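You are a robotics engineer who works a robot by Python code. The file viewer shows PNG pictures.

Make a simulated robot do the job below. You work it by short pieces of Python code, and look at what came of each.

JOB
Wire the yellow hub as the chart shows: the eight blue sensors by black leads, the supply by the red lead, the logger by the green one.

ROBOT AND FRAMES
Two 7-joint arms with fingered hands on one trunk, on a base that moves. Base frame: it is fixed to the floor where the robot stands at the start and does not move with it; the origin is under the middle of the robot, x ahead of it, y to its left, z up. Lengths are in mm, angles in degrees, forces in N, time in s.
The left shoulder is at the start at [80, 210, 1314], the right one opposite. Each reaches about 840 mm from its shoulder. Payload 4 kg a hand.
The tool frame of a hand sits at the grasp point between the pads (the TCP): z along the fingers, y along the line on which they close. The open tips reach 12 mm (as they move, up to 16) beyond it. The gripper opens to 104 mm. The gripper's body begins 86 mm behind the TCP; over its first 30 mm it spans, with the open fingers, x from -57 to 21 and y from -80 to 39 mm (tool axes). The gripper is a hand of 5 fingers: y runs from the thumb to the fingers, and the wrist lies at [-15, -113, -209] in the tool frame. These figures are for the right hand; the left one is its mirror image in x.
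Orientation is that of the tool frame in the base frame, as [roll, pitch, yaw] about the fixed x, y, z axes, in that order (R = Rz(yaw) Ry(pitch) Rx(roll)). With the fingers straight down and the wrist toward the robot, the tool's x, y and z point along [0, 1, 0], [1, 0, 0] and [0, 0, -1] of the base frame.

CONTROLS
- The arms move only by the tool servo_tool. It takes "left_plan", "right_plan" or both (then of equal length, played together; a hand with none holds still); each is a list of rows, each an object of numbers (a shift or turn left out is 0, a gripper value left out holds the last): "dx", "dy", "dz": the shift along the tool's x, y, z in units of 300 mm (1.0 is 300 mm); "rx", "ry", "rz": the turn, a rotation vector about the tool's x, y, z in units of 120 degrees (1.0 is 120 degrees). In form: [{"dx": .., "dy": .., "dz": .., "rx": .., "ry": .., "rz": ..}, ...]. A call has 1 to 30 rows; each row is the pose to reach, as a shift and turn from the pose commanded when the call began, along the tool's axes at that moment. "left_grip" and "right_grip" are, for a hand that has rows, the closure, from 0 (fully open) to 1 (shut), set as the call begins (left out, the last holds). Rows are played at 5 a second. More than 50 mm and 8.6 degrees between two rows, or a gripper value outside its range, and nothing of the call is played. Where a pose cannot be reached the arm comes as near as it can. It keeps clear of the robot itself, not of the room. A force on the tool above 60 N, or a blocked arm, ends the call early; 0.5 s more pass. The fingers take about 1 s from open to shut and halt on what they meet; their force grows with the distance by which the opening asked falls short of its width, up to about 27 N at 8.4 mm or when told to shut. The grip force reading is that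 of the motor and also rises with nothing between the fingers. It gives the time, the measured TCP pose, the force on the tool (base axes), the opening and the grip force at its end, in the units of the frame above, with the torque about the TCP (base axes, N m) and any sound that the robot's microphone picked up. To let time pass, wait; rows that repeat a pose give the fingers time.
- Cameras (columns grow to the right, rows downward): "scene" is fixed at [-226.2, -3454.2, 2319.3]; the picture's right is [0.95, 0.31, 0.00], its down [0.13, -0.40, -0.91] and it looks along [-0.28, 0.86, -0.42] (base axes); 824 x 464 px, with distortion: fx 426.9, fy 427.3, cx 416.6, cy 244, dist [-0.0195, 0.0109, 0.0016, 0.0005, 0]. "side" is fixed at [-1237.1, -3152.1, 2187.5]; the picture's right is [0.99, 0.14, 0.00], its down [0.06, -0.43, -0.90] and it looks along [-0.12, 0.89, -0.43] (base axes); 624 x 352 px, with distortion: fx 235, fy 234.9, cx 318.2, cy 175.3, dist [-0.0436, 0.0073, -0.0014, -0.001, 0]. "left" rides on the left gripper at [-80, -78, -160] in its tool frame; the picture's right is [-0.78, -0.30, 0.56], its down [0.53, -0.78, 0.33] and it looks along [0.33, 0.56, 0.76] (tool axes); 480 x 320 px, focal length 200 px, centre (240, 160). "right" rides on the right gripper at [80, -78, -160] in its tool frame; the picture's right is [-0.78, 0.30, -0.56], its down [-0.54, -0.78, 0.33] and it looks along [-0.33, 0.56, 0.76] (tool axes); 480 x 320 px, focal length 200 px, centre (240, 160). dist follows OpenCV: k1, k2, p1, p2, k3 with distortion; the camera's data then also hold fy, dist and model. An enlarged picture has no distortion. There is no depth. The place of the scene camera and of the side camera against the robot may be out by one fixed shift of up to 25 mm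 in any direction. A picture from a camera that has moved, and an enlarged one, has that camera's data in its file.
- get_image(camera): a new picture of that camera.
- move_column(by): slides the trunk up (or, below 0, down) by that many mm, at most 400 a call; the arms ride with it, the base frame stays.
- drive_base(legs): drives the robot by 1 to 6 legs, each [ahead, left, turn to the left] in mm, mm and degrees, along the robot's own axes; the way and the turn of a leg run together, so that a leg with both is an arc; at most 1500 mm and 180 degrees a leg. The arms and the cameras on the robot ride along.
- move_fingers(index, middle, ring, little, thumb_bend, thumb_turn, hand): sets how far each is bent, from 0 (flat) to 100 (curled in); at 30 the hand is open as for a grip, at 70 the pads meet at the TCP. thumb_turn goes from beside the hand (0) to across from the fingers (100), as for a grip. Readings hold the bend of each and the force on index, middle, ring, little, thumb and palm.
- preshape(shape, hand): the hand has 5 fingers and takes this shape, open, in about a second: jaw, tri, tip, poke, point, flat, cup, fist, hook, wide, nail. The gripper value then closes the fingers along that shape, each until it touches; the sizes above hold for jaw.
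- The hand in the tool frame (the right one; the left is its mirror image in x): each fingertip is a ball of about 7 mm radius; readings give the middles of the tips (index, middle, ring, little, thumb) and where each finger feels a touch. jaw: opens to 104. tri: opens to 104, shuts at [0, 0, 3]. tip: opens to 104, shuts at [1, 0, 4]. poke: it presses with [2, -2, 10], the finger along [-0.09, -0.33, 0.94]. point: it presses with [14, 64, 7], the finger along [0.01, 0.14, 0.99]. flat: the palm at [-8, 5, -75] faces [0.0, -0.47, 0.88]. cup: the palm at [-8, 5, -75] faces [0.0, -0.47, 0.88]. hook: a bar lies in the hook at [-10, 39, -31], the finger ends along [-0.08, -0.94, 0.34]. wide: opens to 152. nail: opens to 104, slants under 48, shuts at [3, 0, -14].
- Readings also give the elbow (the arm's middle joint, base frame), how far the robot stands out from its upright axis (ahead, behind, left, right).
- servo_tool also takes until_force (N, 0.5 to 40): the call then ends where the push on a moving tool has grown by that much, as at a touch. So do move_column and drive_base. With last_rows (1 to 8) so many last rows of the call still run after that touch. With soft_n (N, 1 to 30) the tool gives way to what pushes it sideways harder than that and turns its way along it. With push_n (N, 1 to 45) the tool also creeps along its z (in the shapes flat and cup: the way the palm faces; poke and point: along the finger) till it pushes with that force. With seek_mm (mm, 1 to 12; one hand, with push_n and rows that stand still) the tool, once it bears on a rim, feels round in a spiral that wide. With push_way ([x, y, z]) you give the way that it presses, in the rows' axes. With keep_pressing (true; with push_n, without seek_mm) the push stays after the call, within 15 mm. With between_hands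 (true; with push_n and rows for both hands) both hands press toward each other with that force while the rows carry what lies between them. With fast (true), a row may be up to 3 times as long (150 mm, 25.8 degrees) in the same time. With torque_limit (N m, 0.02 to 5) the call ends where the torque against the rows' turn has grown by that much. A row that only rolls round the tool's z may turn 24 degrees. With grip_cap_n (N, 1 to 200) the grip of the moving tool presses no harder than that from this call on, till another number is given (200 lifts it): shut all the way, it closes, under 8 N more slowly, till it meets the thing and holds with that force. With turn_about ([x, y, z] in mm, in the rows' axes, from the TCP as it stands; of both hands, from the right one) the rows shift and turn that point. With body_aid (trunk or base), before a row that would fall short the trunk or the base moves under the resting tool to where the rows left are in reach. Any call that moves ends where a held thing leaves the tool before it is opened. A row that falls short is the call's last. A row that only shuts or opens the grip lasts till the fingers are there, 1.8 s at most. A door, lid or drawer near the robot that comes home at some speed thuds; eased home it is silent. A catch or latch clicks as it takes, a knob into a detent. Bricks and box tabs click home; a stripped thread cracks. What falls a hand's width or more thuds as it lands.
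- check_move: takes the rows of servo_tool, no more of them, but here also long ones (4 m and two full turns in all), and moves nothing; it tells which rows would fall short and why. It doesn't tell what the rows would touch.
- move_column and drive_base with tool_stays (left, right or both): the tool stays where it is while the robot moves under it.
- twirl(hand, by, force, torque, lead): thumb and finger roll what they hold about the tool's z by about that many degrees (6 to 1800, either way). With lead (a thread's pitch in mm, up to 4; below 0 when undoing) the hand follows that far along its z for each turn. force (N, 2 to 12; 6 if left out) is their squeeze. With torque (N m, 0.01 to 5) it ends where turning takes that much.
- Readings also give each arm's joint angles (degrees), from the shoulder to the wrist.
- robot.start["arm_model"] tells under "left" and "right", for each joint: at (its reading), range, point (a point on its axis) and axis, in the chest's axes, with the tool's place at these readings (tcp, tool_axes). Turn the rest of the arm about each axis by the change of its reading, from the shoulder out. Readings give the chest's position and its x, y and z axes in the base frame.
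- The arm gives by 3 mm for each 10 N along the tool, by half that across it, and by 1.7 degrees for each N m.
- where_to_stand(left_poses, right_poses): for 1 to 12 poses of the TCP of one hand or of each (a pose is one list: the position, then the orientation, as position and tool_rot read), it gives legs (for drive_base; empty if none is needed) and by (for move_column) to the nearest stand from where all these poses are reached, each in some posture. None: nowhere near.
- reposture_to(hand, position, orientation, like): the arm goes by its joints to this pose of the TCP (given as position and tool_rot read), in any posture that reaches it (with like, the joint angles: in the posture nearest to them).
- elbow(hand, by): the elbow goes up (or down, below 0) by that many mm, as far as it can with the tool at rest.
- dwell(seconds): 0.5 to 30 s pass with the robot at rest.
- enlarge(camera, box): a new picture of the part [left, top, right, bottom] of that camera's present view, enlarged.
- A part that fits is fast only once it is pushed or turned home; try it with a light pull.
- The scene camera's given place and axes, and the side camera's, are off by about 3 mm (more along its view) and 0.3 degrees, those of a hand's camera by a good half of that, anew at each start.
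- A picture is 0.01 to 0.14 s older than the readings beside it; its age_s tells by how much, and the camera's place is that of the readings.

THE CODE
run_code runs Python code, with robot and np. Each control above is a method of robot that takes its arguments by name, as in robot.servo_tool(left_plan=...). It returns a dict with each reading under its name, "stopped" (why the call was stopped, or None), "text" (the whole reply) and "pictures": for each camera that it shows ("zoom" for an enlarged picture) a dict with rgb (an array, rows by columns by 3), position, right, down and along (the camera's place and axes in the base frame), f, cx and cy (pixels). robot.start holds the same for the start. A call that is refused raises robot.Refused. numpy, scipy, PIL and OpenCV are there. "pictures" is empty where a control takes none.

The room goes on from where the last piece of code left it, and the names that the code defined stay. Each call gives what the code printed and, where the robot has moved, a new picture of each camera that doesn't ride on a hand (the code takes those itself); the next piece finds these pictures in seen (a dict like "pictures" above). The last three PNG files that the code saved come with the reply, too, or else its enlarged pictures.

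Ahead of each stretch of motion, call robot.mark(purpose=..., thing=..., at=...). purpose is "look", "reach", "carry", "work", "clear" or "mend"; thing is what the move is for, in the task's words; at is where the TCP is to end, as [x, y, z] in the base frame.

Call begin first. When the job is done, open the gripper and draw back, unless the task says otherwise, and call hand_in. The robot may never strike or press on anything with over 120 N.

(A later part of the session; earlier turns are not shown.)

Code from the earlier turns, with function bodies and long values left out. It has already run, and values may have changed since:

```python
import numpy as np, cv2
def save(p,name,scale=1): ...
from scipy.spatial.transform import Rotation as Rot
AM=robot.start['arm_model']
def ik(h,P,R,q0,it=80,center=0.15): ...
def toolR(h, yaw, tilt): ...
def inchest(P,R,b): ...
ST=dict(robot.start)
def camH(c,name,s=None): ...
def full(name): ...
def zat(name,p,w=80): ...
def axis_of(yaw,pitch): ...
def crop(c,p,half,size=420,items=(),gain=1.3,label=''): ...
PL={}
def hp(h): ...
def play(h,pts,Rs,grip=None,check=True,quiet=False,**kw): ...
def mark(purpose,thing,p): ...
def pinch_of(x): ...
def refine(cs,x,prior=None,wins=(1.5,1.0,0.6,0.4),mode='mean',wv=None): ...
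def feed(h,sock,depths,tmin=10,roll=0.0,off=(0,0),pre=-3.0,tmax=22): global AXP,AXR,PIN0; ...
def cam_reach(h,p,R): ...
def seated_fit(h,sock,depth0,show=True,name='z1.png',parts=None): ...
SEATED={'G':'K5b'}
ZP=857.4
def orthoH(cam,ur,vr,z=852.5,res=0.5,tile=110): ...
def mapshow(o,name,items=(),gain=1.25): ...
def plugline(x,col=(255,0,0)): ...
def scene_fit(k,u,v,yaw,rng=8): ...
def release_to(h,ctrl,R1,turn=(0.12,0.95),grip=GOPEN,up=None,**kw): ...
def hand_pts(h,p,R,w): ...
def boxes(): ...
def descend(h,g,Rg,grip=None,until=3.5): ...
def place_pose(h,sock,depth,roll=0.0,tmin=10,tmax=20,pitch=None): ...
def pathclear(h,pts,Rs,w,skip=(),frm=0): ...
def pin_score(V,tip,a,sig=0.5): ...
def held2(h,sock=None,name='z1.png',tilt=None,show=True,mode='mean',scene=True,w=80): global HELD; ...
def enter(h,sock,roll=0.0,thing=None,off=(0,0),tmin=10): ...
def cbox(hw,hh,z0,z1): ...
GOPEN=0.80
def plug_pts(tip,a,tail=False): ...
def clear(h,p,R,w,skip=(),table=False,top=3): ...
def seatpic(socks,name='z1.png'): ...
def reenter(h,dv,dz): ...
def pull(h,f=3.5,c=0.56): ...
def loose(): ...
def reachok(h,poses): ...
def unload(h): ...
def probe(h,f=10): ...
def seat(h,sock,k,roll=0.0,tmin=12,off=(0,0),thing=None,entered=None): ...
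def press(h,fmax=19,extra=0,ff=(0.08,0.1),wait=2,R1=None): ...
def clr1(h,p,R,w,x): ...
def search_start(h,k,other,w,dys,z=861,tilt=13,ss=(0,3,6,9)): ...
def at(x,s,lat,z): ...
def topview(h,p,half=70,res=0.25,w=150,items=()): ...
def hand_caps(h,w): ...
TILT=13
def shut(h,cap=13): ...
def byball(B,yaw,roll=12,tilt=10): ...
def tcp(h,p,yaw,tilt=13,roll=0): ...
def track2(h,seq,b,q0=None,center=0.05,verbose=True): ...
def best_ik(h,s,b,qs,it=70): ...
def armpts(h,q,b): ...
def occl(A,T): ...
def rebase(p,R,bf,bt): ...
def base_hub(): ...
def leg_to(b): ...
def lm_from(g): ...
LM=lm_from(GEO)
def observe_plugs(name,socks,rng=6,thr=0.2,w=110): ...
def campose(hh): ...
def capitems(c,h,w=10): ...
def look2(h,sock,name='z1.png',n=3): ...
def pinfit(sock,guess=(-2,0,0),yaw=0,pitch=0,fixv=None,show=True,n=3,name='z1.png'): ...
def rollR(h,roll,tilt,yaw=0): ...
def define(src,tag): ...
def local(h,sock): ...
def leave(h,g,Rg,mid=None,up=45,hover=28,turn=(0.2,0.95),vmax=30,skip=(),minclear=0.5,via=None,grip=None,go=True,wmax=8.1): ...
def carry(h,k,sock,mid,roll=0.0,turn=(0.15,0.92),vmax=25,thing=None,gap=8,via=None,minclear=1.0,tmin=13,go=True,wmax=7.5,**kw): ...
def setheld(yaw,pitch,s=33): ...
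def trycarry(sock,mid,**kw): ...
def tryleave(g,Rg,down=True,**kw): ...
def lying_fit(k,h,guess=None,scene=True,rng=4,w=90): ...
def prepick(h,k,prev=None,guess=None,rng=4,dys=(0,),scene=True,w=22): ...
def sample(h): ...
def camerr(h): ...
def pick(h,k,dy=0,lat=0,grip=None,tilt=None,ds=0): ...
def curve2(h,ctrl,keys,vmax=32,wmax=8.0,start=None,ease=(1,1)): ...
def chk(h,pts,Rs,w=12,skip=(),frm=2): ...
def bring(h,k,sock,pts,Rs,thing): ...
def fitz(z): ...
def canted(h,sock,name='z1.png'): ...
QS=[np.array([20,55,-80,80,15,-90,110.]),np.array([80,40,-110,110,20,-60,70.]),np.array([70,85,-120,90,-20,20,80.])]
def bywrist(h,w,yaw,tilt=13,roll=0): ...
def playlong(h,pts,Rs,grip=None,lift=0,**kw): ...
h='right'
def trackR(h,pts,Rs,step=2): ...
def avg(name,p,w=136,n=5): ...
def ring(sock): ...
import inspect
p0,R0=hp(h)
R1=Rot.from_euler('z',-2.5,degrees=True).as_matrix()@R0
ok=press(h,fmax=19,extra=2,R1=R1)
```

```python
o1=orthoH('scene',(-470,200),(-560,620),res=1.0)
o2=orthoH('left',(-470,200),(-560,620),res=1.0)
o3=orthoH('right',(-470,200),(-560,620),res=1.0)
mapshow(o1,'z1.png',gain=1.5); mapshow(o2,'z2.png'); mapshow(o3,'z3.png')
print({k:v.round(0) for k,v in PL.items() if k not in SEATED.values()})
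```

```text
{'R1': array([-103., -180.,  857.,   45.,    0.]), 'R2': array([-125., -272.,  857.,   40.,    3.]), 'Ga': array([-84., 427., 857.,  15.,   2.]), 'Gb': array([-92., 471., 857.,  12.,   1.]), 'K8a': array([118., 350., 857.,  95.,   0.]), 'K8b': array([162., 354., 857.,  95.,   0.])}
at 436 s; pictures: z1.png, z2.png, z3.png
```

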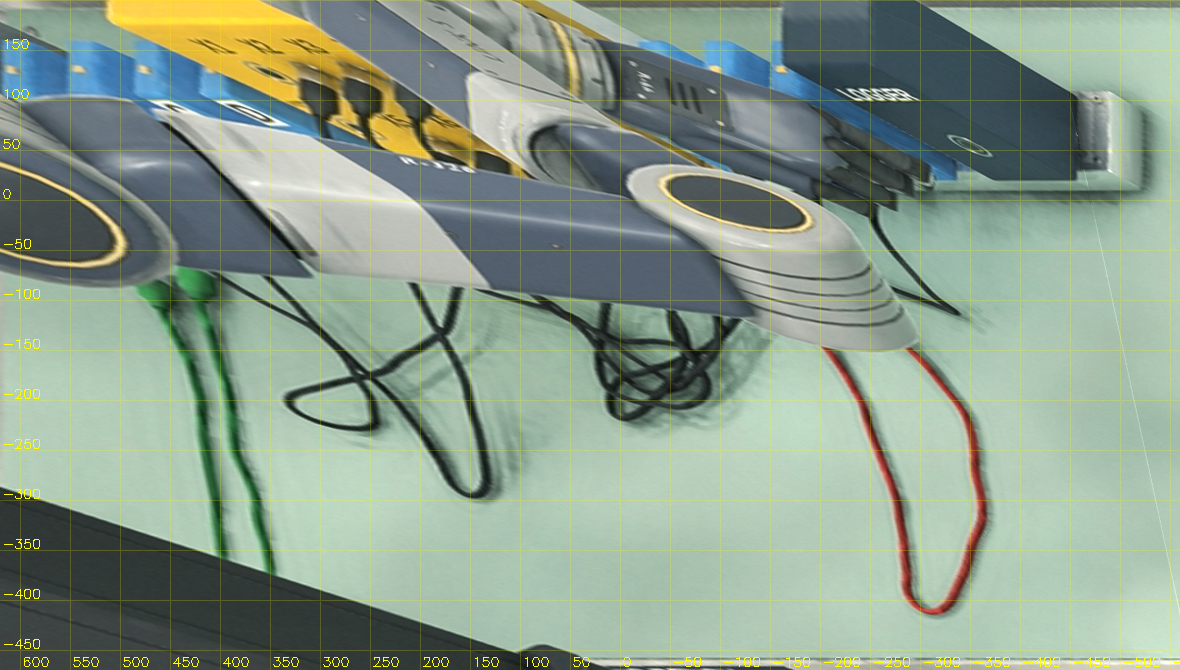

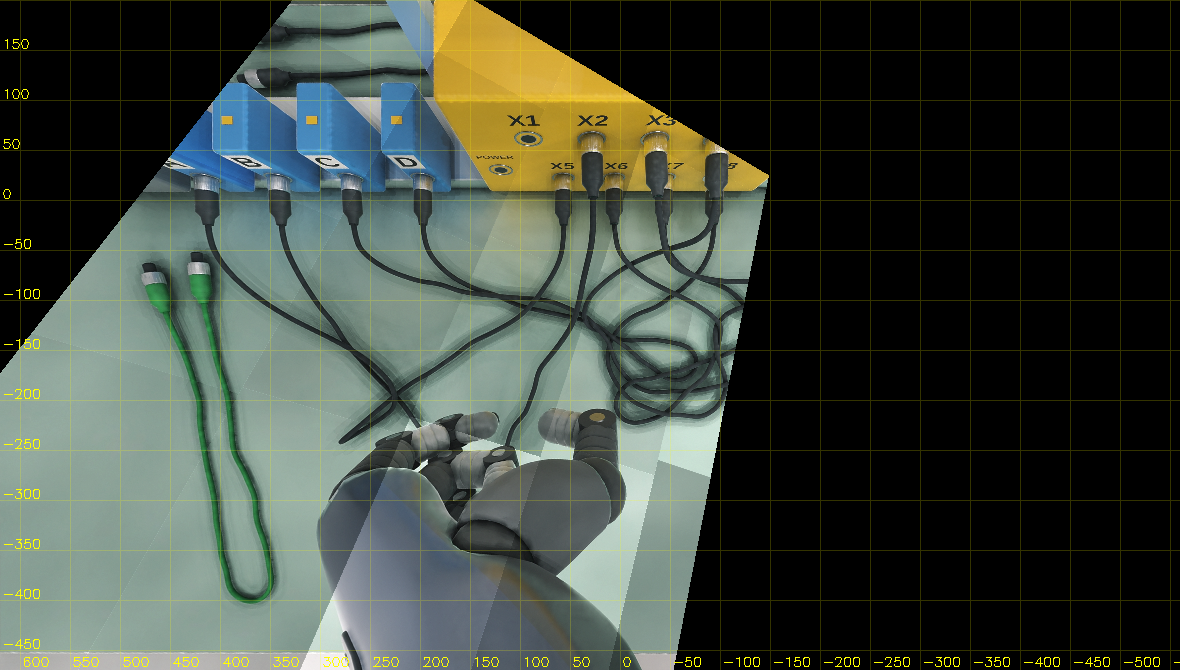

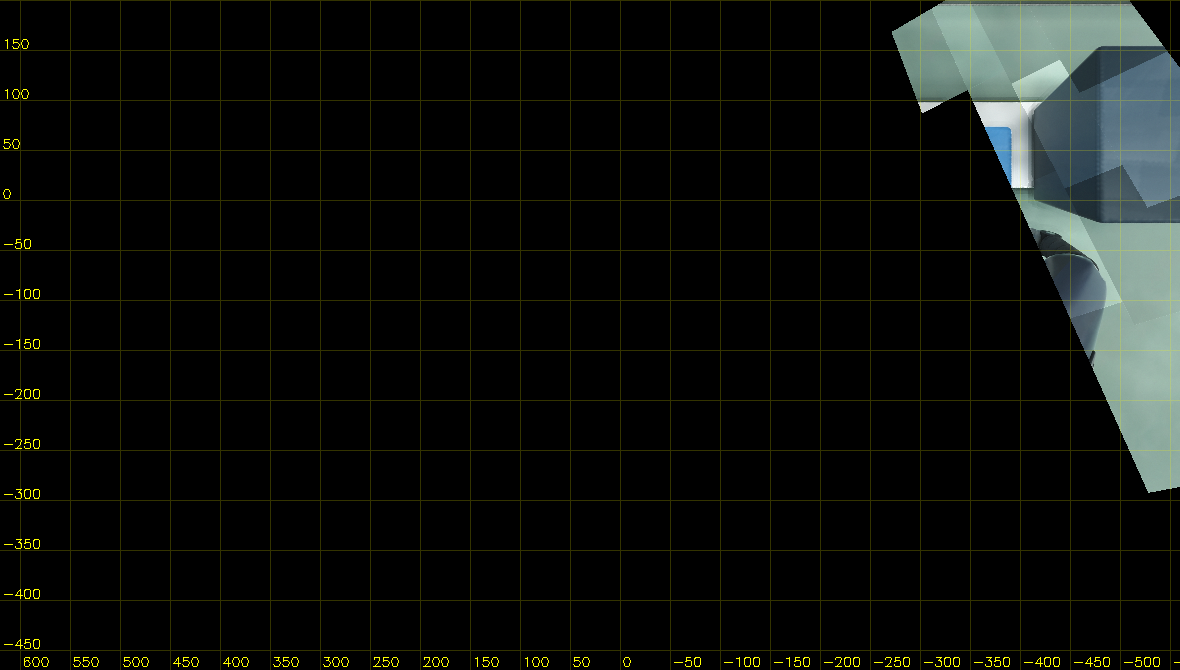

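```python
print(boxes())
def homeclear(h,sock,roll,tilt=13,yaw=0,w=10,extra=()):
    old=dict(SEATED)
    for e in extra: SEATED[e]='x'+e
    R=rollR(h,roll,tilt,yaw); p=LM[sock]+[13-32,0,0]
    c=clear(h,p,R,w,skip=tuple(PL)); c2=clear(h,p,R,22,skip=tuple(PL))
    SEATED.clear(); SEATED.update(old); return c[:2],c2[:1]
for hh,s,ex_,rolls in [('left','POWER',(),(0,10,20,25,30,40)),('right','POWER',(),(0,-10,-20,-30,-40)),('left','X1',('POWER',),(0,10,20)),('right','X1',('POWER',),(0,-20,-35,-50)),('right','BUS',('E',),(20,25,30,35,40,45)),('right','BUS',(),(30,35,40)),('left','BUS',('E',),(-20,-35,-50)),('right','E',(),(-10,0,10,20)),('right','E',('BUS',),(-10,0,10,20,30)),('left','E',(),(0,10,20))]:
    for r_ in rolls: print(hh,s,ex_,r_,*homeclear(hh,s,r_,extra=ex_))
```

```text
{'hub': ((0, 58), (-124, 124), (850, 1009)), 'chart': ((68, 78), (-211, 211), (1031, 1336)), 'rail': ((-2, 92), (-520, 520), (850, 866)), 'supply': ((0, 84), (409, 492), (850, 974)), 'logger': ((0, 84), (-492, -409), (850, 974)), 'postL': ((62, 82), (135, 160), (850, 1035)), 'postR': ((62, 82), (-160, -135), (850, 1035)), 'table': ((-459, 195), (-630, 630), (820, 849.6)), 'wallL': ((-2000, 400), (655, 900), (0, 3000)), 'A': ((0, 61), (np.float64(345.33569547245503), np.float64(373.33569547245503)), (850, 950.5)), 'B': ((0, 61), (np.float64(283.44358735775313), np.float64(311.44358735775313)), (850, 950.5)), 'C': ((0, 61), (np.float64(221.55147924305118), np.float64(249.55147924305118)), (850, 950.5)), 'D': ((0, 61), (np.float64(159.65937112834922), np.float64(187.65937112834922)), (850, 950.5)), 'E': ((0, 61), (np.float64(-187.65937112834922), np.float64(-159.65937112834922)), (850, 950.5)), 'F': ((0, 61), (np.float64(-249.55147924305118), np.float64(-221.55147924305118)), (850, 950.5)), 'G':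 ((0, 61), (np.float64(-311.44358735775313), np.float64(-283.44358735775313)), (850, 950.5)), 'H': ((0, 61), (np.float64(-373.33569547245503), np.float64(-345.33569547245503)), (850, 950.5))}
left POWER () 0 [(9.2, 'in X5', 'thumb mid'), (10.1, 'hub', 'thumb tip')] [(5.8, 'in X5', 'thumb mid')]
left POWER () 10 [(10.1, 'hub', 'thumb tip'), (14.4, 'D', 'index base')] [(10.1, 'hub', 'thumb tip')]
left POWER () 20 [(9.5, 'in D', 'index base'), (10.1, 'hub', 'thumb tip')] [(6.4, 'in D', 'index base')]
left POWER () 25 [(6.1, 'in D', 'index base'), (10.1, 'hub', 'thumb tip')] [(2.6, 'in D', 'index base')]
left POWER () 30 [(3.5, 'in D', 'index base'), (10.1, 'hub', 'thumb tip')] [(-0.1, 'in D', 'index base')]
left POWER () 40 [(2.1, 'in D', 'index base'), (10.1, 'hub', 'thumb tip')] [(-0.8, 'in D', 'index base')]
right POWER () 0 [(10.1, 'hub', 'thumb tip'), (10.1, 'in X5', 'index mid')] [(5.9, 'in X5', 'index mid')]
right POWER () -10 [(10.1, 'hub', 'thumb tip'), (14.3, 'in X5', 'index mid')] [(10.1, 'hub', 'thumb tip')]
right POWER () -20 [(10.1, 'hub', 'thumb tip'), (14.4, 'D', 'thumb base')] [(10.1, 'hub', 'thumb tip')]
right POWER () -30 [(9.2, 'in D', 'thumb base'), (10.1, 'hub', 'thumb tip')] [(5.9, 'in D', 'thumb base')]
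right POWER () -40 [(1.4, 'in D', 'thumb base'), (10.1, 'hub', 'thumb tip')] [(-2.2, 'in D', 'thumb base')]
left X1 ('POWER',) 0 [(-6.1, 'in X2', 'thumb mid'), (10.1, 'hub', 'thumb tip')] [(-10.7, 'in X2', 'thumb mid')]
left X1 ('POWER',) 10 [(-1.6, 'in X2', 'thumb mid'), (10.1, 'hub', 'thumb tip')] [(-4.1, 'in X2', 'thumb mid')]
left X1 ('POWER',) 20 [(4.0, 'in X2', 'thumb mid'), (10.1, 'hub', 'thumb tip')] [(2.7, 'in X2', 'thumb mid')]
right X1 ('POWER',) 0 [(-4.8, 'in X2', 'index mid'), (10.1, 'hub', 'thumb tip')] [(-9.1, 'in X2', 'index mid')]
right X1 ('POWER',) -20 [(3.4, 'in X2', 'index mid'), (10.1, 'hub', 'thumb tip')] [(1.2, 'in X2', 'index mid')]
right X1 ('POWER',) -35 [(10.1, 'hub', 'thumb tip'), (11.1, 'in X2', 'index mid')] [(10.1, 'hub', 'thumb tip')]
right X1 ('POWER',) -50 [(9.0, 'in POWER', 'thumb mid'), (10.1, 'hub', 'thumb tip')] [(4.2, 'in POWER', 'thumb mid')]
right BUS ('E',) 20 [(3.7, 'in X4', 'thumb mid'), (10.1, 'hub', 'thumb tip')] [(-2.0, 'in X4', 'thumb mid')]
right BUS ('E',) 25 [(5.2, 'in X4', 'thumb mid'), (10.1, 'hub', 'thumb tip')] [(0.0, 'in X4', 'thumb mid')]
right BUS ('E',) 30 [(7.1, 'in X4', 'thumb mid'), (10.1, 'hub', 'thumb tip')] [(2.6, 'in X4', 'thumb mid')]
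right BUS ('E',) 35 [(9.3, 'in X4', 'thumb mid'), (10.1, 'hub', 'thumb tip')] [(5.6, 'in X4', 'thumb mid')]
right BUS ('E',) 40 [(10.1, 'hub', 'thumb tip'), (11.8, 'in X4', 'thumb mid')] [(8.8, 'in X4', 'thumb mid')]
right BUS ('E',) 45 [(10.1, 'hub', 'thumb tip'), (13.4, 'E', 'index base')] [(10.1, 'hub', 'thumb tip')]
right BUS () 30 [(7.1, 'in X4', 'thumb mid'), (10.1, 'hub', 'thumb tip')] [(2.6, 'in X4', 'thumb mid')]
right BUS () 35 [(9.3, 'in X4', 'thumb mid'), (10.1, 'hub', 'thumb tip')] [(5.6, 'in X4', 'thumb mid')]
right BUS () 40 [(10.1, 'hub', 'thumb tip'), (11.8, 'in X4', 'thumb mid')] [(8.8, 'in X4', 'thumb mid')]
left BUS ('E',) -20 [(3.2, 'in X4', 'index mid'), (10.1, 'hub', 'thumb tip')] [(-0.8, 'in X4', 'index mid')]
left BUS ('E',) -35 [(10.1, 'hub', 'thumb tip'), (10.5, 'in X4', 'index mid')] [(6.0, 'in X4', 'index mid')]
left BUS ('E',) -50 [(10.1, 'hub', 'thumb tip'), (13.8, 'E', 'thumb base')] [(10.1, 'hub', 'thumb tip')]
right E () -10 [(10.1, 'E', 'thumb tip'), (11.4, 'in X4', 'wrist')] [(10.6, 'E', 'thumb tip')]
right E () 0 [(9.7, 'in F', 'index mid'), (10.1, 'E', 'thumb tip')] [(6.1, 'in F', 'index mid')]
right E () 10 [(0.9, 'in F', 'index base'), (10.1, 'E', 'thumb tip')] [(-1.6, 'in F', 'index base')]
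right E () 20 [(-6.3, 'in F', 'index base'), (10.1, 'E', 'thumb tip')] [(-9.8, 'in F', 'index base')]
right E ('BUS',) -10 [(1.6, 'in BUS', 'thumb base'), (10.1, 'E', 'thumb tip')] [(-0.7, 'in BUS', 'thumb base')]
right E ('BUS',) 0 [(8.9, 'in BUS', 'thumb base'), (9.7, 'in F', 'index mid')] [(5.9, 'in BUS', 'thumb base')]
right E ('BUS',) 10 [(0.9, 'in F', 'index base'), (10.1, 'E', 'thumb tip')] [(-1.6, 'in F', 'index base')]
right E ('BUS',) 20 [(-6.3, 'in F', 'index base'), (10.1, 'E', 'thumb tip')] [(-9.8, 'in F', 'index base')]
right E ('BUS',) 30 [(-7.8, 'in F', 'index base'), (10.1, 'E', 'thumb tip')] [(-10.7, 'in F', 'index base')]
left E () 0 [(10.1, 'E', 'thumb tip'), (12.1, 'in F', 'thumb mid')] [(6.2, 'in F', 'thumb mid')]
left E () 10 [(10.1, 'E', 'thumb tip'), (13.6, 'hub', 'index base')] [(9.9, 'in F', 'thumb mid')]
left E () 20 [(10.1, 'E', 'thumb tip'), (12.8, 'hub', 'index base')] [(10.4, 'E', 'thumb tip')]
at 436 s; pictures: none, as the robot has not moved
```

```python
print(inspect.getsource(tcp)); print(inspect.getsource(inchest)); print(np.array(AM['right']['range']).T); print(ST['trunk travel left (down, up)'], ST['chest position'], base_hub(), ST['left_joint angles'])
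PR={'R1':(-107,-184,857,45,13,0),'POWER':(-10,104,919,0,13,-15),'K8b':(163,330,857,95,8,0),'K8a':(120,326,857,95,8,0),'E':(-10,-174,904,0,13,-3),'R2':(-130,-276,857,40,13,0),'SUPPLY':(-10,450,904,0,13,0),'BUS':(-10,-104,949,0,13,37),'LOGGER':(-10,-450,904,0,13,0),'Gb':(-98,467,857,12,13,0),'Ga':(-90,425,857,-10,13,0),'X1':(-10,75,967,0,13,-35)}
PLf={'R1':(-107,-184,857,30,13,0),'POWER':(-10,104,919,0,13,14),'X1':(-10,75,967,0,13,30),'Ga':(-90,425,857,40,13,0),'Gb':(-98,467,857,12,13,0),'SUPPLY':(-10,450,904,0,13,0),'E':(-10,-174,904,0,13,10),'LOGGER':(-10,-450,904,0,13,0),'BUS':(-10,-104,949,0,13,-40)}
print(type(QS), {k:len(v) for k,v in QS.items()} if isinstance(QS,dict) else len(QS))
```

```text
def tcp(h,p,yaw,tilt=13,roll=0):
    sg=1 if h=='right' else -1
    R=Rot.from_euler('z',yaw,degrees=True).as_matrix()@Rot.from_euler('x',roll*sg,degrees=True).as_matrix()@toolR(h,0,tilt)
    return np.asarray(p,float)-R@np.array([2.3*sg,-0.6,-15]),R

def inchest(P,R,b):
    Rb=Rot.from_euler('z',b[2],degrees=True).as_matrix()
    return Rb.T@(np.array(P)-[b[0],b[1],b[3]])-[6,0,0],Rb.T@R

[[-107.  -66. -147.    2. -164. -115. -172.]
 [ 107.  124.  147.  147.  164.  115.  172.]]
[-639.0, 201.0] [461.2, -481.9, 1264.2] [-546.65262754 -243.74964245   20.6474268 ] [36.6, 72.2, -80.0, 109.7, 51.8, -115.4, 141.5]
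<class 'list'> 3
at 436 s; pictures: none, as the robot has not moved
```

```python
import time
t0=time.time()
qs=[np.array(ST['right_joint angles']),np.array(ST['left_joint angles'])]+list(QS)
for b in [(-546.7,-243.7,20.6,1263),(-475,235,14,1263),(-475,150,14,1263),(-475,150,0,1263),(-475,235,0,1263),(-475,60,14,1263)]:
    print(b)
    print('   R',{k_:(int(r_[0]),int(r_[2])) for k_,s in PR.items() for r_ in [best_ik('right',s,b,qs,it=50)]})
    print('   L',{k_:(int(r_[0]),int(r_[2])) for k_,s in PLf.items() for r_ in [best_ik('left',s,b,qs,it=50)]})
print(time.time()-t0)
```

```text
(-546.7, -243.7, 20.6, 1263)
   R {'R1': (10, 381), 'POWER': (-494, 599), 'K8b': (-623, 599), 'K8a': (-585, 599), 'E': (-1, 516), 'R2': (9, 321), 'SUPPLY': (-826, 599), 'BUS': (9, 443), 'LOGGER': (6, 376), 'Gb': (-821, 599), 'Ga': (-816, 599), 'X1': (-535, 599)}
   L {'R1': (5, 574), 'POWER': (26, 495), 'X1': (26, 487), 'Ga': (-124, 599), 'Gb': (13, 588), 'SUPPLY': (-126, 599), 'E': (18, 551), 'LOGGER': (-442, 599), 'BUS': (-81, 599)}
(-475, 235, 14, 1263)
   R {'R1': (-32, 318), 'POWER': (-22, 395), 'K8b': (55, 505), 'K8a': (57, 470), 'E': (9, 344), 'R2': (-75, 365), 'SUPPLY': (-52, 599), 'BUS': (9, 341), 'LOGGER': (9, 507), 'Gb': (8, 581), 'Ga': (3, 581), 'X1': (4, 409)}
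   L {'R1': (-340, 599), 'POWER': (17, 580), 'X1': (15, 547), 'Ga': (4, 469), 'Gb': (18, 399), 'SUPPLY': (6, 431), 'E': (-557, 599), 'LOGGER': (-794, 599), 'BUS': (-311, 599)}
(-475, 150, 14, 1263)
   R {'R1': (-18, 274), 'POWER': (0, 445), 'K8b': (38, 548), 'K8a': (52, 515), 'E': (8, 328), 'R2': (-68, 306), 'SUPPLY': (-314, 599), 'BUS': (13, 305), 'LOGGER': (4, 445), 'Gb': (-263, 599), 'Ga': (-259, 599), 'X1': (5, 460)}
   L {'R1': (-267, 599), 'POWER': (10, 522), 'X1': (8, 490), 'Ga': (-8, 447), 'Gb': (8, 383), 'SUPPLY': (8, 415), 'E': (-451, 599), 'LOGGER': (-731, 599), 'BUS': (-236, 599)}
(-475, 150, 0, 1263)
   R {'R1': (10, 288), 'POWER': (3, 493), 'K8b': (1, 598), 'K8a': (30, 564), 'E': (10, 368), 'R2': (4, 313), 'SUPPLY': (-402, 599), 'BUS': (21, 343), 'LOGGER': (27, 459), 'Gb': (-204, 599), 'Ga': (-168, 599), 'X1': (2, 507)}
   L {'R1': (-235, 599), 'POWER': (1, 475), 'X1': (4, 441), 'Ga': (20, 400), 'Gb': (8, 340), 'SUPPLY': (10, 366), 'E': (-383, 599), 'LOGGER': (-756, 599), 'BUS': (-535, 599)}
(-475, 235, 0, 1263)
   R {'R1': (6, 324), 'POWER': (1, 442), 'K8b': (35, 555), 'K8a': (50, 519), 'E': (17, 376), 'R2': (2, 366), 'SUPPLY': (-241, 599), 'BUS': (25, 369), 'LOGGER': (30, 515), 'Gb': (-64, 599), 'Ga': (-73, 599), 'X1': (2, 456)}
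   L {'R1': (-306, 599), 'POWER': (7, 536), 'X1': (8, 501), 'Ga': (21, 422), 'Gb': (23, 355), 'SUPPLY': (4, 381), 'E': (-512, 599), 'LOGGER': (-824, 599), 'BUS': (-626, 599)}
(-475, 60, 14, 1263)
   R {'R1': (-20, 250), 'POWER': (-2, 509), 'K8b': (-38, 599), 'K8a': (25, 573), 'E': (7, 335), 'R2': (-56, 260), 'SUPPLY': (-468, 599), 'BUS': (12, 290), 'LOGGER': (5, 389), 'Gb': (-436, 599), 'Ga': (-431, 599), 'X1': (-5, 524)}
   L {'R1': (-190, 599), 'POWER': (7, 469), 'X1': (11, 440), 'Ga': (1, 441), 'Gb': (15, 386), 'SUPPLY': (17, 416), 'E': (-307, 599), 'LOGGER': (-667, 599), 'BUS': (-169, 599)}
22.34916353225708
at 436 s; pictures: none, as the robot has not moved
```

```python
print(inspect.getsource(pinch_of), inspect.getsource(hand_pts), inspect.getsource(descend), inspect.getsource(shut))
for hh in ('right','left'):
  for k_ in ('Ga','Gb'):
    x=PL[k_]
    print(hh,k_,[(dy,clear(hh,pinch_of(x),toolR(hh,x[3]+dy,TILT),22,skip=(k_,))[0]) for dy in (-25,-12,0,12,25)])
for k_,sk in (('K8a',('K8a','K8b')),('K8a',('K8a',)),('K8b',('K8b',))):
    x=PL[k_]
    for roll in (0,10,20):
        print(k_,sk,roll,[(dy,clear('right',pinch_of(x),tcp('right',[0,0,0],x[3]+dy,TILT,roll)[1],22,skip=sk)[0]) for dy in (-25,0,25)])
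```

```text
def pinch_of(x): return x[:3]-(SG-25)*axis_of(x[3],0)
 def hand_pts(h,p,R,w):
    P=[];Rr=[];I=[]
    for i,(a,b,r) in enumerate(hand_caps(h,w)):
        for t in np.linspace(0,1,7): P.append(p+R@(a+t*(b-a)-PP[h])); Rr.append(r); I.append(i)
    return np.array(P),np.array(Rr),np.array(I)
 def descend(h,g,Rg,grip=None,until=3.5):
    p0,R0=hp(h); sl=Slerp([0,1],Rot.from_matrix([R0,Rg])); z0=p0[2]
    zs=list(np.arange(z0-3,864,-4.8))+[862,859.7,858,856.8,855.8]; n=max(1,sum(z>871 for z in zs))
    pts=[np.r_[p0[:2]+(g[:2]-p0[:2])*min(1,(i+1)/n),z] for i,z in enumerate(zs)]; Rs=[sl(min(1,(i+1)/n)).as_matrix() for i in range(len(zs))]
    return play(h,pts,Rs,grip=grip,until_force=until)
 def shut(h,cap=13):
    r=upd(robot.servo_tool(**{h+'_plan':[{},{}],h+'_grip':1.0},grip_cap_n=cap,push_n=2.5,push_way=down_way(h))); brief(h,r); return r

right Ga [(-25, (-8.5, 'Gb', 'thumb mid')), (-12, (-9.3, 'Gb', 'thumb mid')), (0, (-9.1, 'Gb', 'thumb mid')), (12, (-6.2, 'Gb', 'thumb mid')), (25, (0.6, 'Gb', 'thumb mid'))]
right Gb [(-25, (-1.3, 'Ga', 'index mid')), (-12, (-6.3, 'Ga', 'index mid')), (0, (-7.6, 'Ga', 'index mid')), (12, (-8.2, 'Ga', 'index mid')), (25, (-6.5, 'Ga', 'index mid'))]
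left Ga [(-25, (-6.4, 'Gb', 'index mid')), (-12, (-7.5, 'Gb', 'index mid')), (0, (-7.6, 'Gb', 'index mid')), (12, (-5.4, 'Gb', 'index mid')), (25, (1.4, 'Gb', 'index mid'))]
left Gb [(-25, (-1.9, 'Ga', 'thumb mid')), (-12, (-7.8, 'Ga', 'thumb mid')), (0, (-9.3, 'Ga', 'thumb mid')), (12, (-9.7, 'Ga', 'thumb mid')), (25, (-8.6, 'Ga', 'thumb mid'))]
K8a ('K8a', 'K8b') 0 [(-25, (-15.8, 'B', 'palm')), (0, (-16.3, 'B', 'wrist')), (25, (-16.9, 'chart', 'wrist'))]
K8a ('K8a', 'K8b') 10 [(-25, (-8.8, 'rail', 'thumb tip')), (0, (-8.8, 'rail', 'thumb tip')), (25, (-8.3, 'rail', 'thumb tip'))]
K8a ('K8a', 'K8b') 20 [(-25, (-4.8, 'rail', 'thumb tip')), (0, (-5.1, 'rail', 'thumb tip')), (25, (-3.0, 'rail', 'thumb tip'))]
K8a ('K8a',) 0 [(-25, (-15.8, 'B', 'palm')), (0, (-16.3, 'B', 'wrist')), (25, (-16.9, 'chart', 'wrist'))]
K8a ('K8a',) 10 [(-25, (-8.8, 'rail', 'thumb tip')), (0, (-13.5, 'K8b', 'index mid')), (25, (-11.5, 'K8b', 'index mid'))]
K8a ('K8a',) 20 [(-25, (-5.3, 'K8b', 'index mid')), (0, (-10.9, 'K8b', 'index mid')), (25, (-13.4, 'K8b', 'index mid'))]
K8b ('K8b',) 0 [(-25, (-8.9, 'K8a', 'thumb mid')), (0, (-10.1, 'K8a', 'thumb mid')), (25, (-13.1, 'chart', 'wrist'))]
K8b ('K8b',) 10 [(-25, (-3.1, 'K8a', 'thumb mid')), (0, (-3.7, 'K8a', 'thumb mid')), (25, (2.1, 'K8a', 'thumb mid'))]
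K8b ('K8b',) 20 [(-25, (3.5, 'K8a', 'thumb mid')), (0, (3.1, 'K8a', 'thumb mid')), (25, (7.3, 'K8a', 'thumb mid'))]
at 436 s; pictures: none, as the robot has not moved
```

```python
h='right'; p0,R0=hp(h)
e=np.array([-160,-298,962.]); Re=toolR(h,40,TILT)
pts,Rs=curve2(h,[p0-R0[:,2]*60,[-80,-350,1000],e],[(0.15,None),(0.95,Re)],vmax=28)
print(chk(h,pts,Rs,w=22,skip=('in H',))); trackR(h,pts,Rs)
print([p.round(0) for p in pts])
mark('reach','red lead plug',[-130,-276,857])
r=play(h,[p0,p0]+pts,[R0,R0]+Rs,grip=GOPEN)
sample(h)
o3=orthoH('right',(-330,30),(-480,-60),res=0.5); o1=orthoH('scene',(-330,30),(-480,-60),res=0.5)
save(np.hstack([mapshow(o3,None),mapshow(o1,None,gain=1.5)]),'z1.png'); save(cv2.resize(full('right')['rgb'],(960,640)),'z2.png')
```

```text
(11, [(36.8, 'H', 'thumb tip', 2), (38.7, 'logger', 'index mid', 2)], 'every row is in reach')
[(0, 4), (13, 0), (17, 0), (5, 0), (12, 0), (18, 0), (12, 0)] [  38.   70. -115.  128.   38. -115.  167.]
[array([ -23., -364.,  913.]), array([ -30., -367.,  930.]), array([ -45., -365.,  952.]), array([ -63., -358.,  967.]), array([ -78., -350.,  974.]), array([ -93., -341.,  977.]), array([-108., -331.,  977.]), array([-127., -320.,  974.]), array([-146., -307.,  968.]), array([-156., -300.,  964.]), array([-160., -298.,  962.])]
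right t=440.0 pinch [-162.3 -296.3  961.6] yaw/tilt/roll [39.6 12.8 -0.2] F [ 0.  -0.6  0.6] T [-0.01 -0.03  0.  ] w 21.4 gf 0.1
   tips [3.2, 18.1, -12.6] [2.8, -19.4, -15.5] ff [0.0, 0.1, 0.0, 0.0, 0.0, 0.0] q [  36   72 -116  128   41 -116  170] elbow [-126. -503. 1187.]
   >> right joints allow a turn about the tool's z of: [0.0, -360.0]
at 440 s; pictures: scene, side, z1.png, z2.png
```

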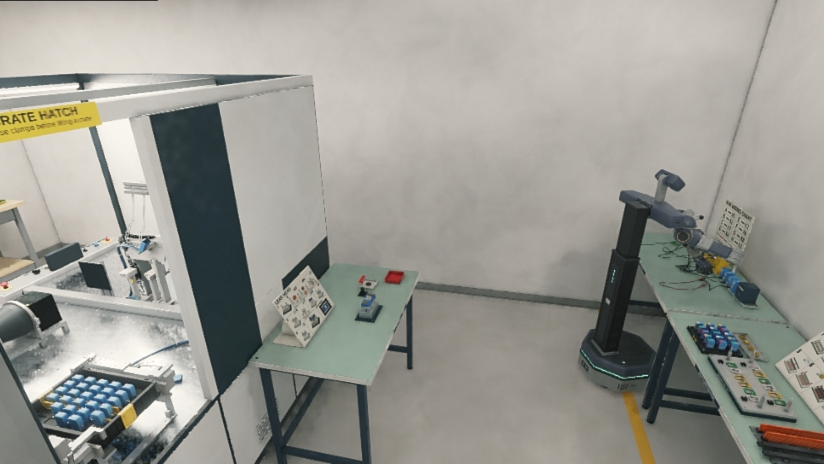

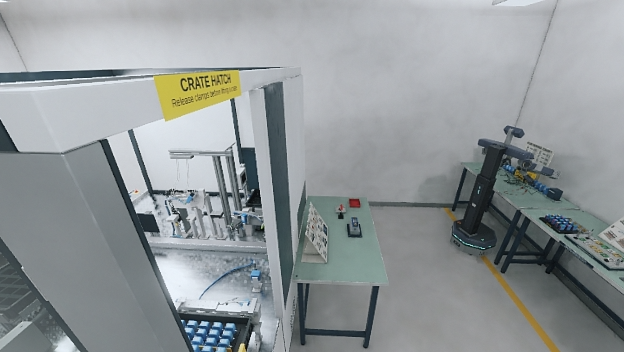

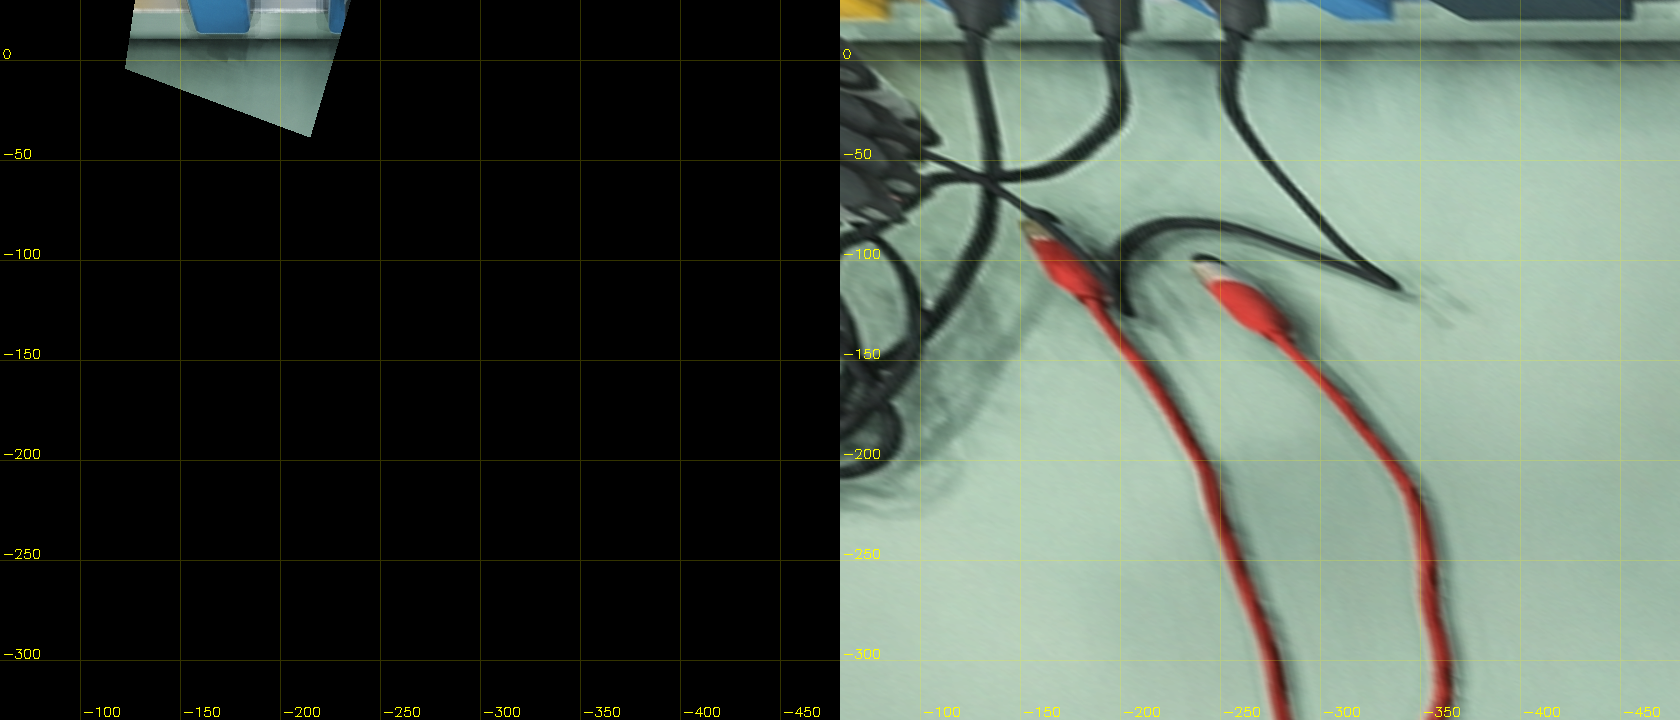

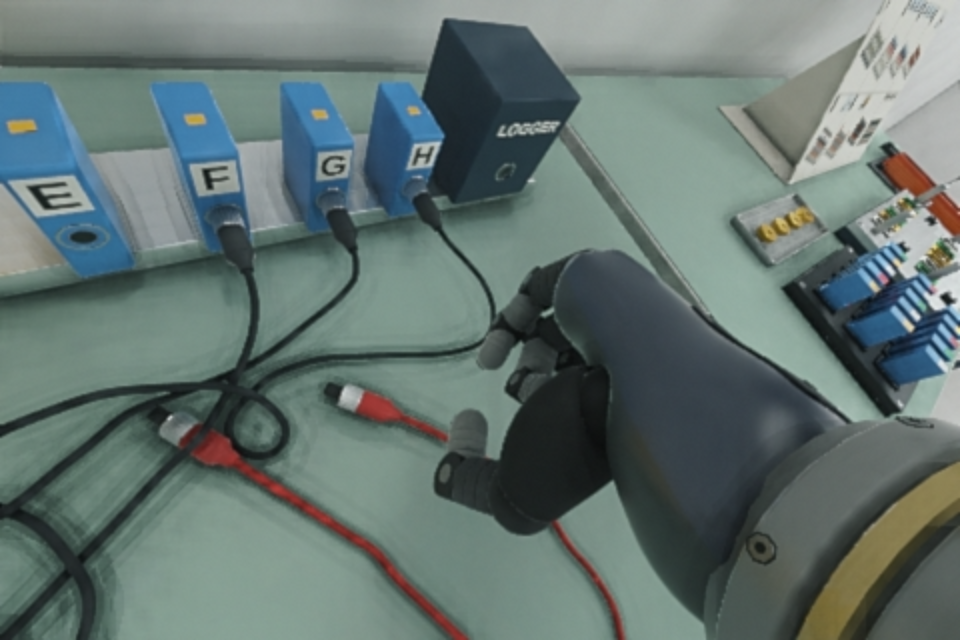

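```python
i1=lying_fit('R2','right',guess=(-122,-268,42),rng=8,w=70)
i2=lying_fit('R1','right',guess=(-103,-178,45),rng=8,w=70)
cS=camH(zat('scene',PL['R1'][:3],136),'scene'); cL=camH(zat('left',PL['R1'][:3],100),'left') if zat('left',PL['R1'][:3],100) is not None else None
save(np.hstack([i1,i2,crop(cS,PL['R1'][:3],110,330,gain=1.5)]),'z1.png')
save(topview('right',np.r_[-110,-190,ZP],half=110,res=0.3,w=240),'z2.png')
for dy in (0,12,25):
    x=PL['R2']; print(dy,reachok('right',[(pinch_of(x)+[0,0,z],toolR('right',x[3]+dy,TILT)) for z in (50,25,0)]))
    track2('right',[(*(pinch_of(x)+[0,0,z]),x[3]+dy,13,0) for z in (40,0)],(*base_hub(),ST['chest position'][2]))
```

```text
R2 first fit [-124.8 -271.7  857.4   40.     1.4] 0.29 | hand camera [-124.3 -272.4  857.4   43.9    4.7] good 0.74
R1 first fit [-104.1 -183.5  857.4   28.8    0.9] 0.3 | hand camera [-104.1 -184.2  857.4   31.     2. ] good 0.81
0 every row is in reach
   [-129. -277.  897.   44.   13.    0.] err 0.0 margin 10 wrist 290 [  38.   65. -122.  115.   28. -105.  160.] elbow [-136. -507. 1149.]
   [-129. -277.  857.   44.   13.    0.] err 0.0 margin 13 wrist 316 [  41.   57. -125.  109.   19. -102.  157.] elbow [-158. -514. 1114.]
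12 every row is in reach
   [-129. -277.  897.   56.   13.    0.] err 0.0 margin 18 wrist 272 [  41.   69. -127.  118.   22.  -97.  153.] elbow [-135. -525. 1170.]
   [-129. -277.  857.   56.   13.    0.] err 0.0 margin 16 wrist 300 [  45.   61. -130.  112.   14.  -94.  150.] elbow [-158. -534. 1130.]
25 every row is in reach
   [-129. -277.  897.   69.   13.    0.] err 0.0 margin 15 wrist 258 [  48.   71. -132.  121.   14.  -87.  142.] elbow [-147. -556. 1180.]
   [-129. -277.  857.   69.   13.    0.] err 0.0 margin 12 wrist 288 [  52.   63. -135.  115.    6.  -84.  139.] elbow [-170. -564. 1140.]
at 440 s; pictures: scene, side, z1.png, z2.png
```

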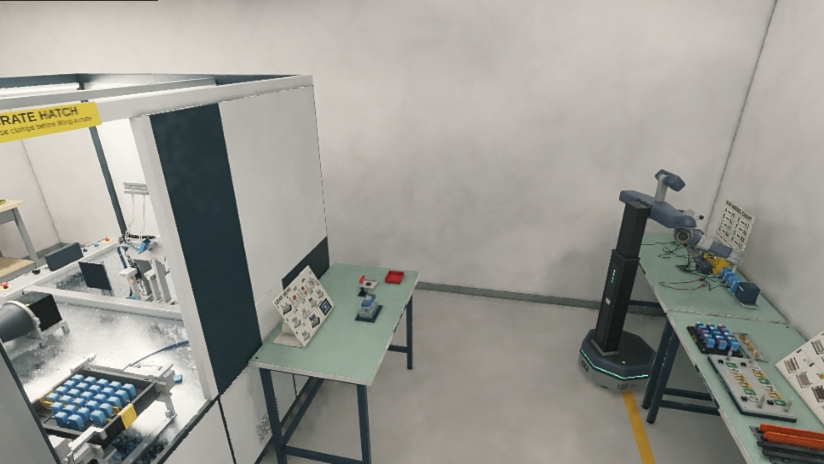

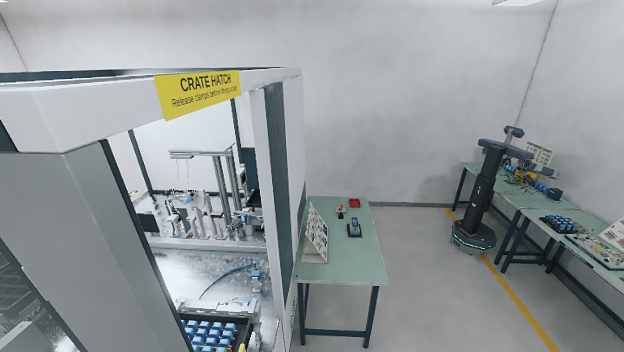

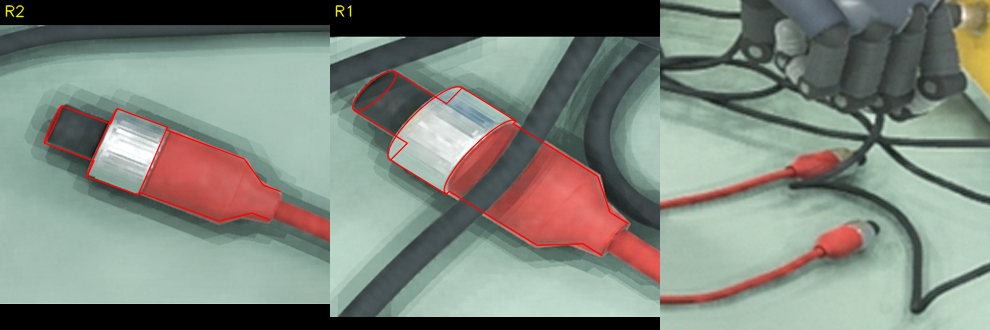

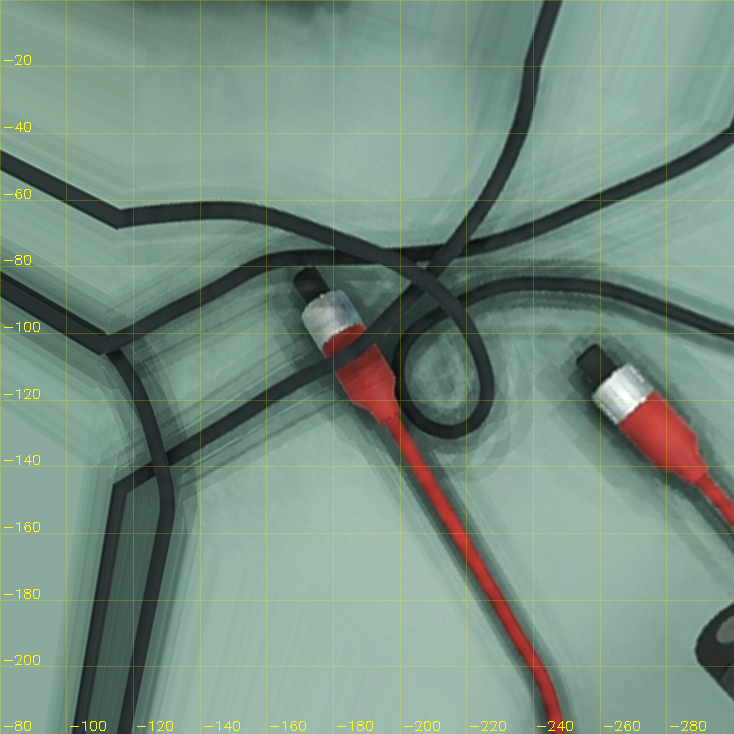

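```python
def bestm(h,s,b,qs):
    P1,R1=tcp(h,s[:3],*s[3:]); p,r=inchest(P1,R1,b); best=None
    for q0 in qs:
        q,e,mg,pts=ik(h,p,r,q0,it=60); sc=mg if e<1 else -e
        if best is None or sc>best[0]: best=(sc,q,np.linalg.norm(pts[5]-pts[1]))
    return best
qR=[np.array([38,65,-122,115,28,-105,160.]),np.array([60,40,-80,95,20,-100,140.])]
qL=[np.array([36,72,-80,109,51,-110,141.]),np.array([60,40,-80,95,20,-100,140.])]
PR={'POWER':(-10,104,919,0,13,-5),'Ga':(-90,425,857,40,13,0),'E':(-10,-174,904,0,13,-3),'BUS':(-10,-104,949,0,13,37),'LOGGER':(-10,-450,904,0,13,5),'K8':(140,330,857,95,8,10),'drag':(-330,430,1020,110,13,0)}
PLf={'X1':(-10,75,967,0,13,30),'SUPPLY':(-10,450,904,0,13,5),'R1':(-350,0,857,-90,13,0),'K8':(140,330,857,-85,8,10)}
t0=time.time()
for bxy in [(-475,235,0),(-475,235,7),(-450,200,5),(-500,235,5)]:
  for z in (1200,1263,1340):
    b=(*bxy,z)
    print(b,'R',{k_:(int(r_[0]),int(r_[2])) for k_,s in PR.items() for r_ in [bestm('right',s,b,qR)]})
    print('          L',{k_:(int(r_[0]),int(r_[2])) for k_,s in PLf.items() for r_ in [bestm('left',s,b,qL)]})
print(time.time()-t0)
```

```text
(-475, 235, 0, 1200) R {'POWER': (-1, 396), 'Ga': (6, 507), 'E': (14, 351), 'BUS': (31, 357), 'LOGGER': (31, 508), 'K8': (42, 540), 'drag': (15, 308)}
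          L {'X1': (3, 495), 'SUPPLY': (4, 349), 'R1': (18, 423), 'K8': (51, 477)}
(-475, 235, 0, 1263) R {'POWER': (-3, 417), 'Ga': (13, 530), 'E': (18, 376), 'BUS': (30, 369), 'LOGGER': (32, 524), 'K8': (33, 560), 'drag': (13, 314)}
          L {'X1': (7, 501), 'SUPPLY': (1, 373), 'R1': (22, 450), 'K8': (58, 499)}
(-475, 235, 0, 1340) R {'POWER': (3, 454), 'Ga': (27, 566), 'E': (32, 419), 'BUS': (30, 396), 'LOGGER': (36, 553), 'K8': (10, 591), 'drag': (27, 337)}
          L {'X1': (16, 519), 'SUPPLY': (15, 412), 'R1': (26, 492), 'K8': (44, 534)}
(-475, 235, 7, 1200) R {'POWER': (-14, 370), 'Ga': (2, 488), 'E': (16, 331), 'BUS': (19, 340), 'LOGGER': (22, 502), 'K8': (52, 514), 'drag': (13, 300)}
          L {'X1': (7, 519), 'SUPPLY': (5, 376), 'R1': (18, 427), 'K8': (53, 503)}
(-475, 235, 7, 1263) R {'POWER': (-3, 393), 'Ga': (9, 512), 'E': (19, 358), 'BUS': (18, 353), 'LOGGER': (22, 518), 'K8': (44, 534), 'drag': (11, 305)}
          L {'X1': (12, 525), 'SUPPLY': (3, 398), 'R1': (22, 454), 'K8': (48, 524)}
(-475, 235, 7, 1340) R {'POWER': (3, 432), 'Ga': (22, 550), 'E': (20, 403), 'BUS': (18, 381), 'LOGGER': (26, 548), 'K8': (28, 567), 'drag': (27, 329)}
          L {'X1': (20, 542), 'SUPPLY': (15, 435), 'R1': (28, 496), 'K8': (34, 558)}
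(-450, 200, 5, 1200) R {'POWER': (-38, 377), 'Ga': (4, 517), 'E': (10, 306), 'BUS': (21, 307), 'LOGGER': (19, 461), 'K8': (51, 518), 'drag': (13, 341)}
          L {'X1': (2, 470), 'SUPPLY': (5, 337), 'R1': (21, 398), 'K8': (52, 467)}
(-450, 200, 5, 1263) R {'POWER': (-27, 400), 'Ga': (12, 540), 'E': (15, 336), 'BUS': (20, 321), 'LOGGER': (19, 479), 'K8': (42, 539), 'drag': (12, 346)}
          L {'X1': (4, 476), 'SUPPLY': (2, 361), 'R1': (26, 427), 'K8': (59, 489)}
(-450, 200, 5, 1340) R {'POWER': (0, 439), 'Ga': (23, 576), 'E': (20, 382), 'BUS': (18, 352), 'LOGGER': (21, 511), 'K8': (26, 572), 'drag': (22, 367)}
          L {'X1': (13, 495), 'SUPPLY': (17, 402), 'R1': (30, 471), 'K8': (48, 525)}
(-500, 235, 5, 1200) R {'POWER': (1, 398), 'Ga': (6, 502), 'E': (16, 359), 'BUS': (27, 367), 'LOGGER': (28, 519), 'K8': (41, 543), 'drag': (15, 300)}
          L {'X1': (10, 529), 'SUPPLY': (6, 392), 'R1': (18, 423), 'K8': (50, 519)}
(-500, 235, 5, 1263) R {'POWER': (-3, 419), 'Ga': (13, 526), 'E': (19, 384), 'BUS': (26, 378), 'LOGGER': (30, 535), 'K8': (31, 562), 'drag': (13, 305)}
          L {'X1': (13, 535), 'SUPPLY': (5, 412), 'R1': (22, 451), 'K8': (42, 539)}
(-500, 235, 5, 1340) R {'POWER': (4, 456), 'Ga': (27, 562), 'E': (32, 426), 'BUS': (27, 405), 'LOGGER': (31, 563), 'K8': (8, 594), 'drag': (15, 329)}
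          L {'X1': (20, 552), 'SUPPLY': (16, 449), 'R1': (29, 493), 'K8': (25, 572)}
16.457698583602905
at 440 s; pictures: none, as the robot has not moved
```

```python
for bxy in [(-475,260,0),(-510,260,0),(-475,260,-8)]:
  for z in (1340,1400):
    b=(*bxy,z)
    print(b,{(t_,r0):(int(r_[0]),int(r_[2])) for t_ in (12,20) for r0 in (0,7) for r_ in [bestm('right',(-10,104,919,0,t_,r0),b,qR)]},'Ga',[(int(r_[0]),int(r_[2])) for r_ in [bestm('right',PR['Ga'],b,qR)]])
print(bestm('right',(-10,104,919,0,13,5),(-475,260,0,1340),qR))
for r_ in (0,4,8,12): print(r_,homeclear('right','POWER',r_),homeclear('right','POWER',r_,tilt=20))
```

```text
(-475, 260, 0, 1340) {(12, 0): (6, 433), (12, 7): (8, 418), (20, 0): (12, 420), (20, 7): (14, 405)} Ga [(23, 547)]
(-475, 260, 0, 1400) {(12, 0): (15, 468), (12, 7): (18, 453), (20, 0): (21, 458), (20, 7): (24, 442)} Ga [(19, 582)]
(-510, 260, 0, 1340) {(12, 0): (8, 460), (12, 7): (10, 446), (20, 0): (13, 446), (20, 7): (16, 431)} Ga [(28, 560)]
(-510, 260, 0, 1400) {(12, 0): (17, 493), (12, 7): (20, 479), (20, 0): (22, 481), (20, 7): (25, 466)} Ga [(8, 594)]
(-475, 260, -8, 1340) {(12, 0): (7, 459), (12, 7): (9, 445), (20, 0): (13, 446), (20, 7): (15, 430)} Ga [(29, 565)]
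(-475, 260, -8, 1400) {(12, 0): (17, 493), (12, 7): (19, 478), (20, 0): (22, 481), (20, 7): (25, 466)} Ga [(0, 599)]
(np.float64(8.526271433357735), array([  11.61624474,   20.79563554,  -48.63906699,   83.54103079,  -17.98265538, -106.47372857,  124.83756292]), np.float64(420.7998535765924))
0 ([(10.1, 'hub', 'thumb tip'), (10.1, 'in X5', 'index mid')], [(5.9, 'in X5', 'index mid')]) ([(10.0, 'in X5', 'index mid'), (10.1, 'hub', 'thumb tip')], [(5.7, 'in X5', 'index mid')])
4 ([(8.6, 'in X5', 'index mid'), (10.1, 'hub', 'thumb tip')], [(3.9, 'in X5', 'index mid')]) ([(8.4, 'in X5', 'index mid'), (10.1, 'hub', 'thumb tip')], [(3.8, 'in X5', 'index mid')])
8 ([(6.8, 'in X5', 'index mid'), (10.1, 'hub', 'thumb tip')], [(2.3, 'in X5', 'index mid')]) ([(6.7, 'in X5', 'index mid'), (10.1, 'hub', 'thumb tip')], [(2.2, 'in X5', 'index mid')])
12 ([(4.8, 'in X5', 'index mid'), (10.1, 'hub', 'thumb tip')], [(0.5, 'in X5', 'index mid')]) ([(4.6, 'in X5', 'index mid'), (10.1, 'hub', 'thumb tip')], [(0.4, 'in X5', 'index mid')])
at 440 s; pictures: none, as the robot has not moved
```

```python
for hh in ('left','right'):
    print(hh,[(r_,homeclear(hh,'POWER',r_,extra=('X1',))[0][0]) for r_ in (range(-10,100,15) if hh=='left' else range(10,-100,-15))])
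    print(hh,'tilt40',[(r_,homeclear(hh,'POWER',r_,tilt=40,extra=('X1',))[0][0]) for r_ in (range(-10,100,15) if hh=='left' else range(10,-100,-15))])
zs=[zat('scene',[-115,-200,870],136) for i in range(4)]; cS=camH(zs[0],'scene'); cS['rgb']=np.mean([z['rgb'] for z in zs],0).astype(np.uint8)
cR=camH(zat('right',[-125,-205,860],130),'right')
x=PL['R1']; a=axis_of(x[3],0)
its=lambda c:[(np.array([at(x,s,l,ZP-2) for l in (-14,14)]),(255,255,0)) for s in (60,80,100)]
save(np.hstack([crop(cS,np.array([-125,-205,870.]),70,640,its(cS),gain=1.5),crop(cR,np.array([-135,-205,860.]),70,640,its(cR))]),'z1.png')
print(cR['position'],cS['position'])
```

```text
left [(-10, (-5.1, 'in X1', 'thumb base')), (5, (-16.9, 'in X1', 'thumb base')), (20, (-18.4, 'in X1', 'thumb base')), (35, (-5.4, 'in X1', 'thumb base')), (50, (-0.1, 'in D', 'index base')), (65, (-6.8, 'in D', 'index base')), (80, (-18.5, 'in D', 'knuckles')), (95, (-19.4, 'in D', 'palm'))]
left tilt40 [(-10, (-14.7, 'in X1', 'palm')), (5, (-14.0, 'in X1', 'thumb base')), (20, (-12.4, 'in X1', 'thumb base')), (35, (-5.2, 'in X1', 'thumb base')), (50, (3.3, 'in X1', 'thumb mid')), (65, (1.5, 'in D', 'index base')), (80, (-5.1, 'in D', 'knuckles')), (95, (-16.8, 'in D', 'palm'))]
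right [(10, (-7.1, 'in X1', 'little base')), (-5, (-11.6, 'in X1', 'index base')), (-20, (-15.3, 'in X1', 'index base')), (-35, (-13.4, 'in X1', 'index base')), (-50, (-4.6, 'in D', 'thumb base')), (-65, (-44.1, 'in B', 'wrist')), (-80, (-22.5, 'in C', 'wrist')), (-95, (-18.7, 'in D', 'palm'))]
right tilt40 [(10, (-12.1, 'in X1', 'palm')), (-5, (-9.0, 'in X1', 'index base')), (-20, (-7.9, 'in X1', 'index base')), (-35, (-9.4, 'in X1', 'index base')), (-50, (-4.3, 'in X1', 'index base')), (-65, (-10.3, 'in C', 'wrist')), (-80, (-19.2, 'in D', 'palm')), (-95, (-23.5, 'in D', 'palm'))]
[-177.06357543 -211.91726812 1121.47823534] [-1488.52217935 -3134.6185627   2315.38175831]
at 440 s; pictures: z1.png
```

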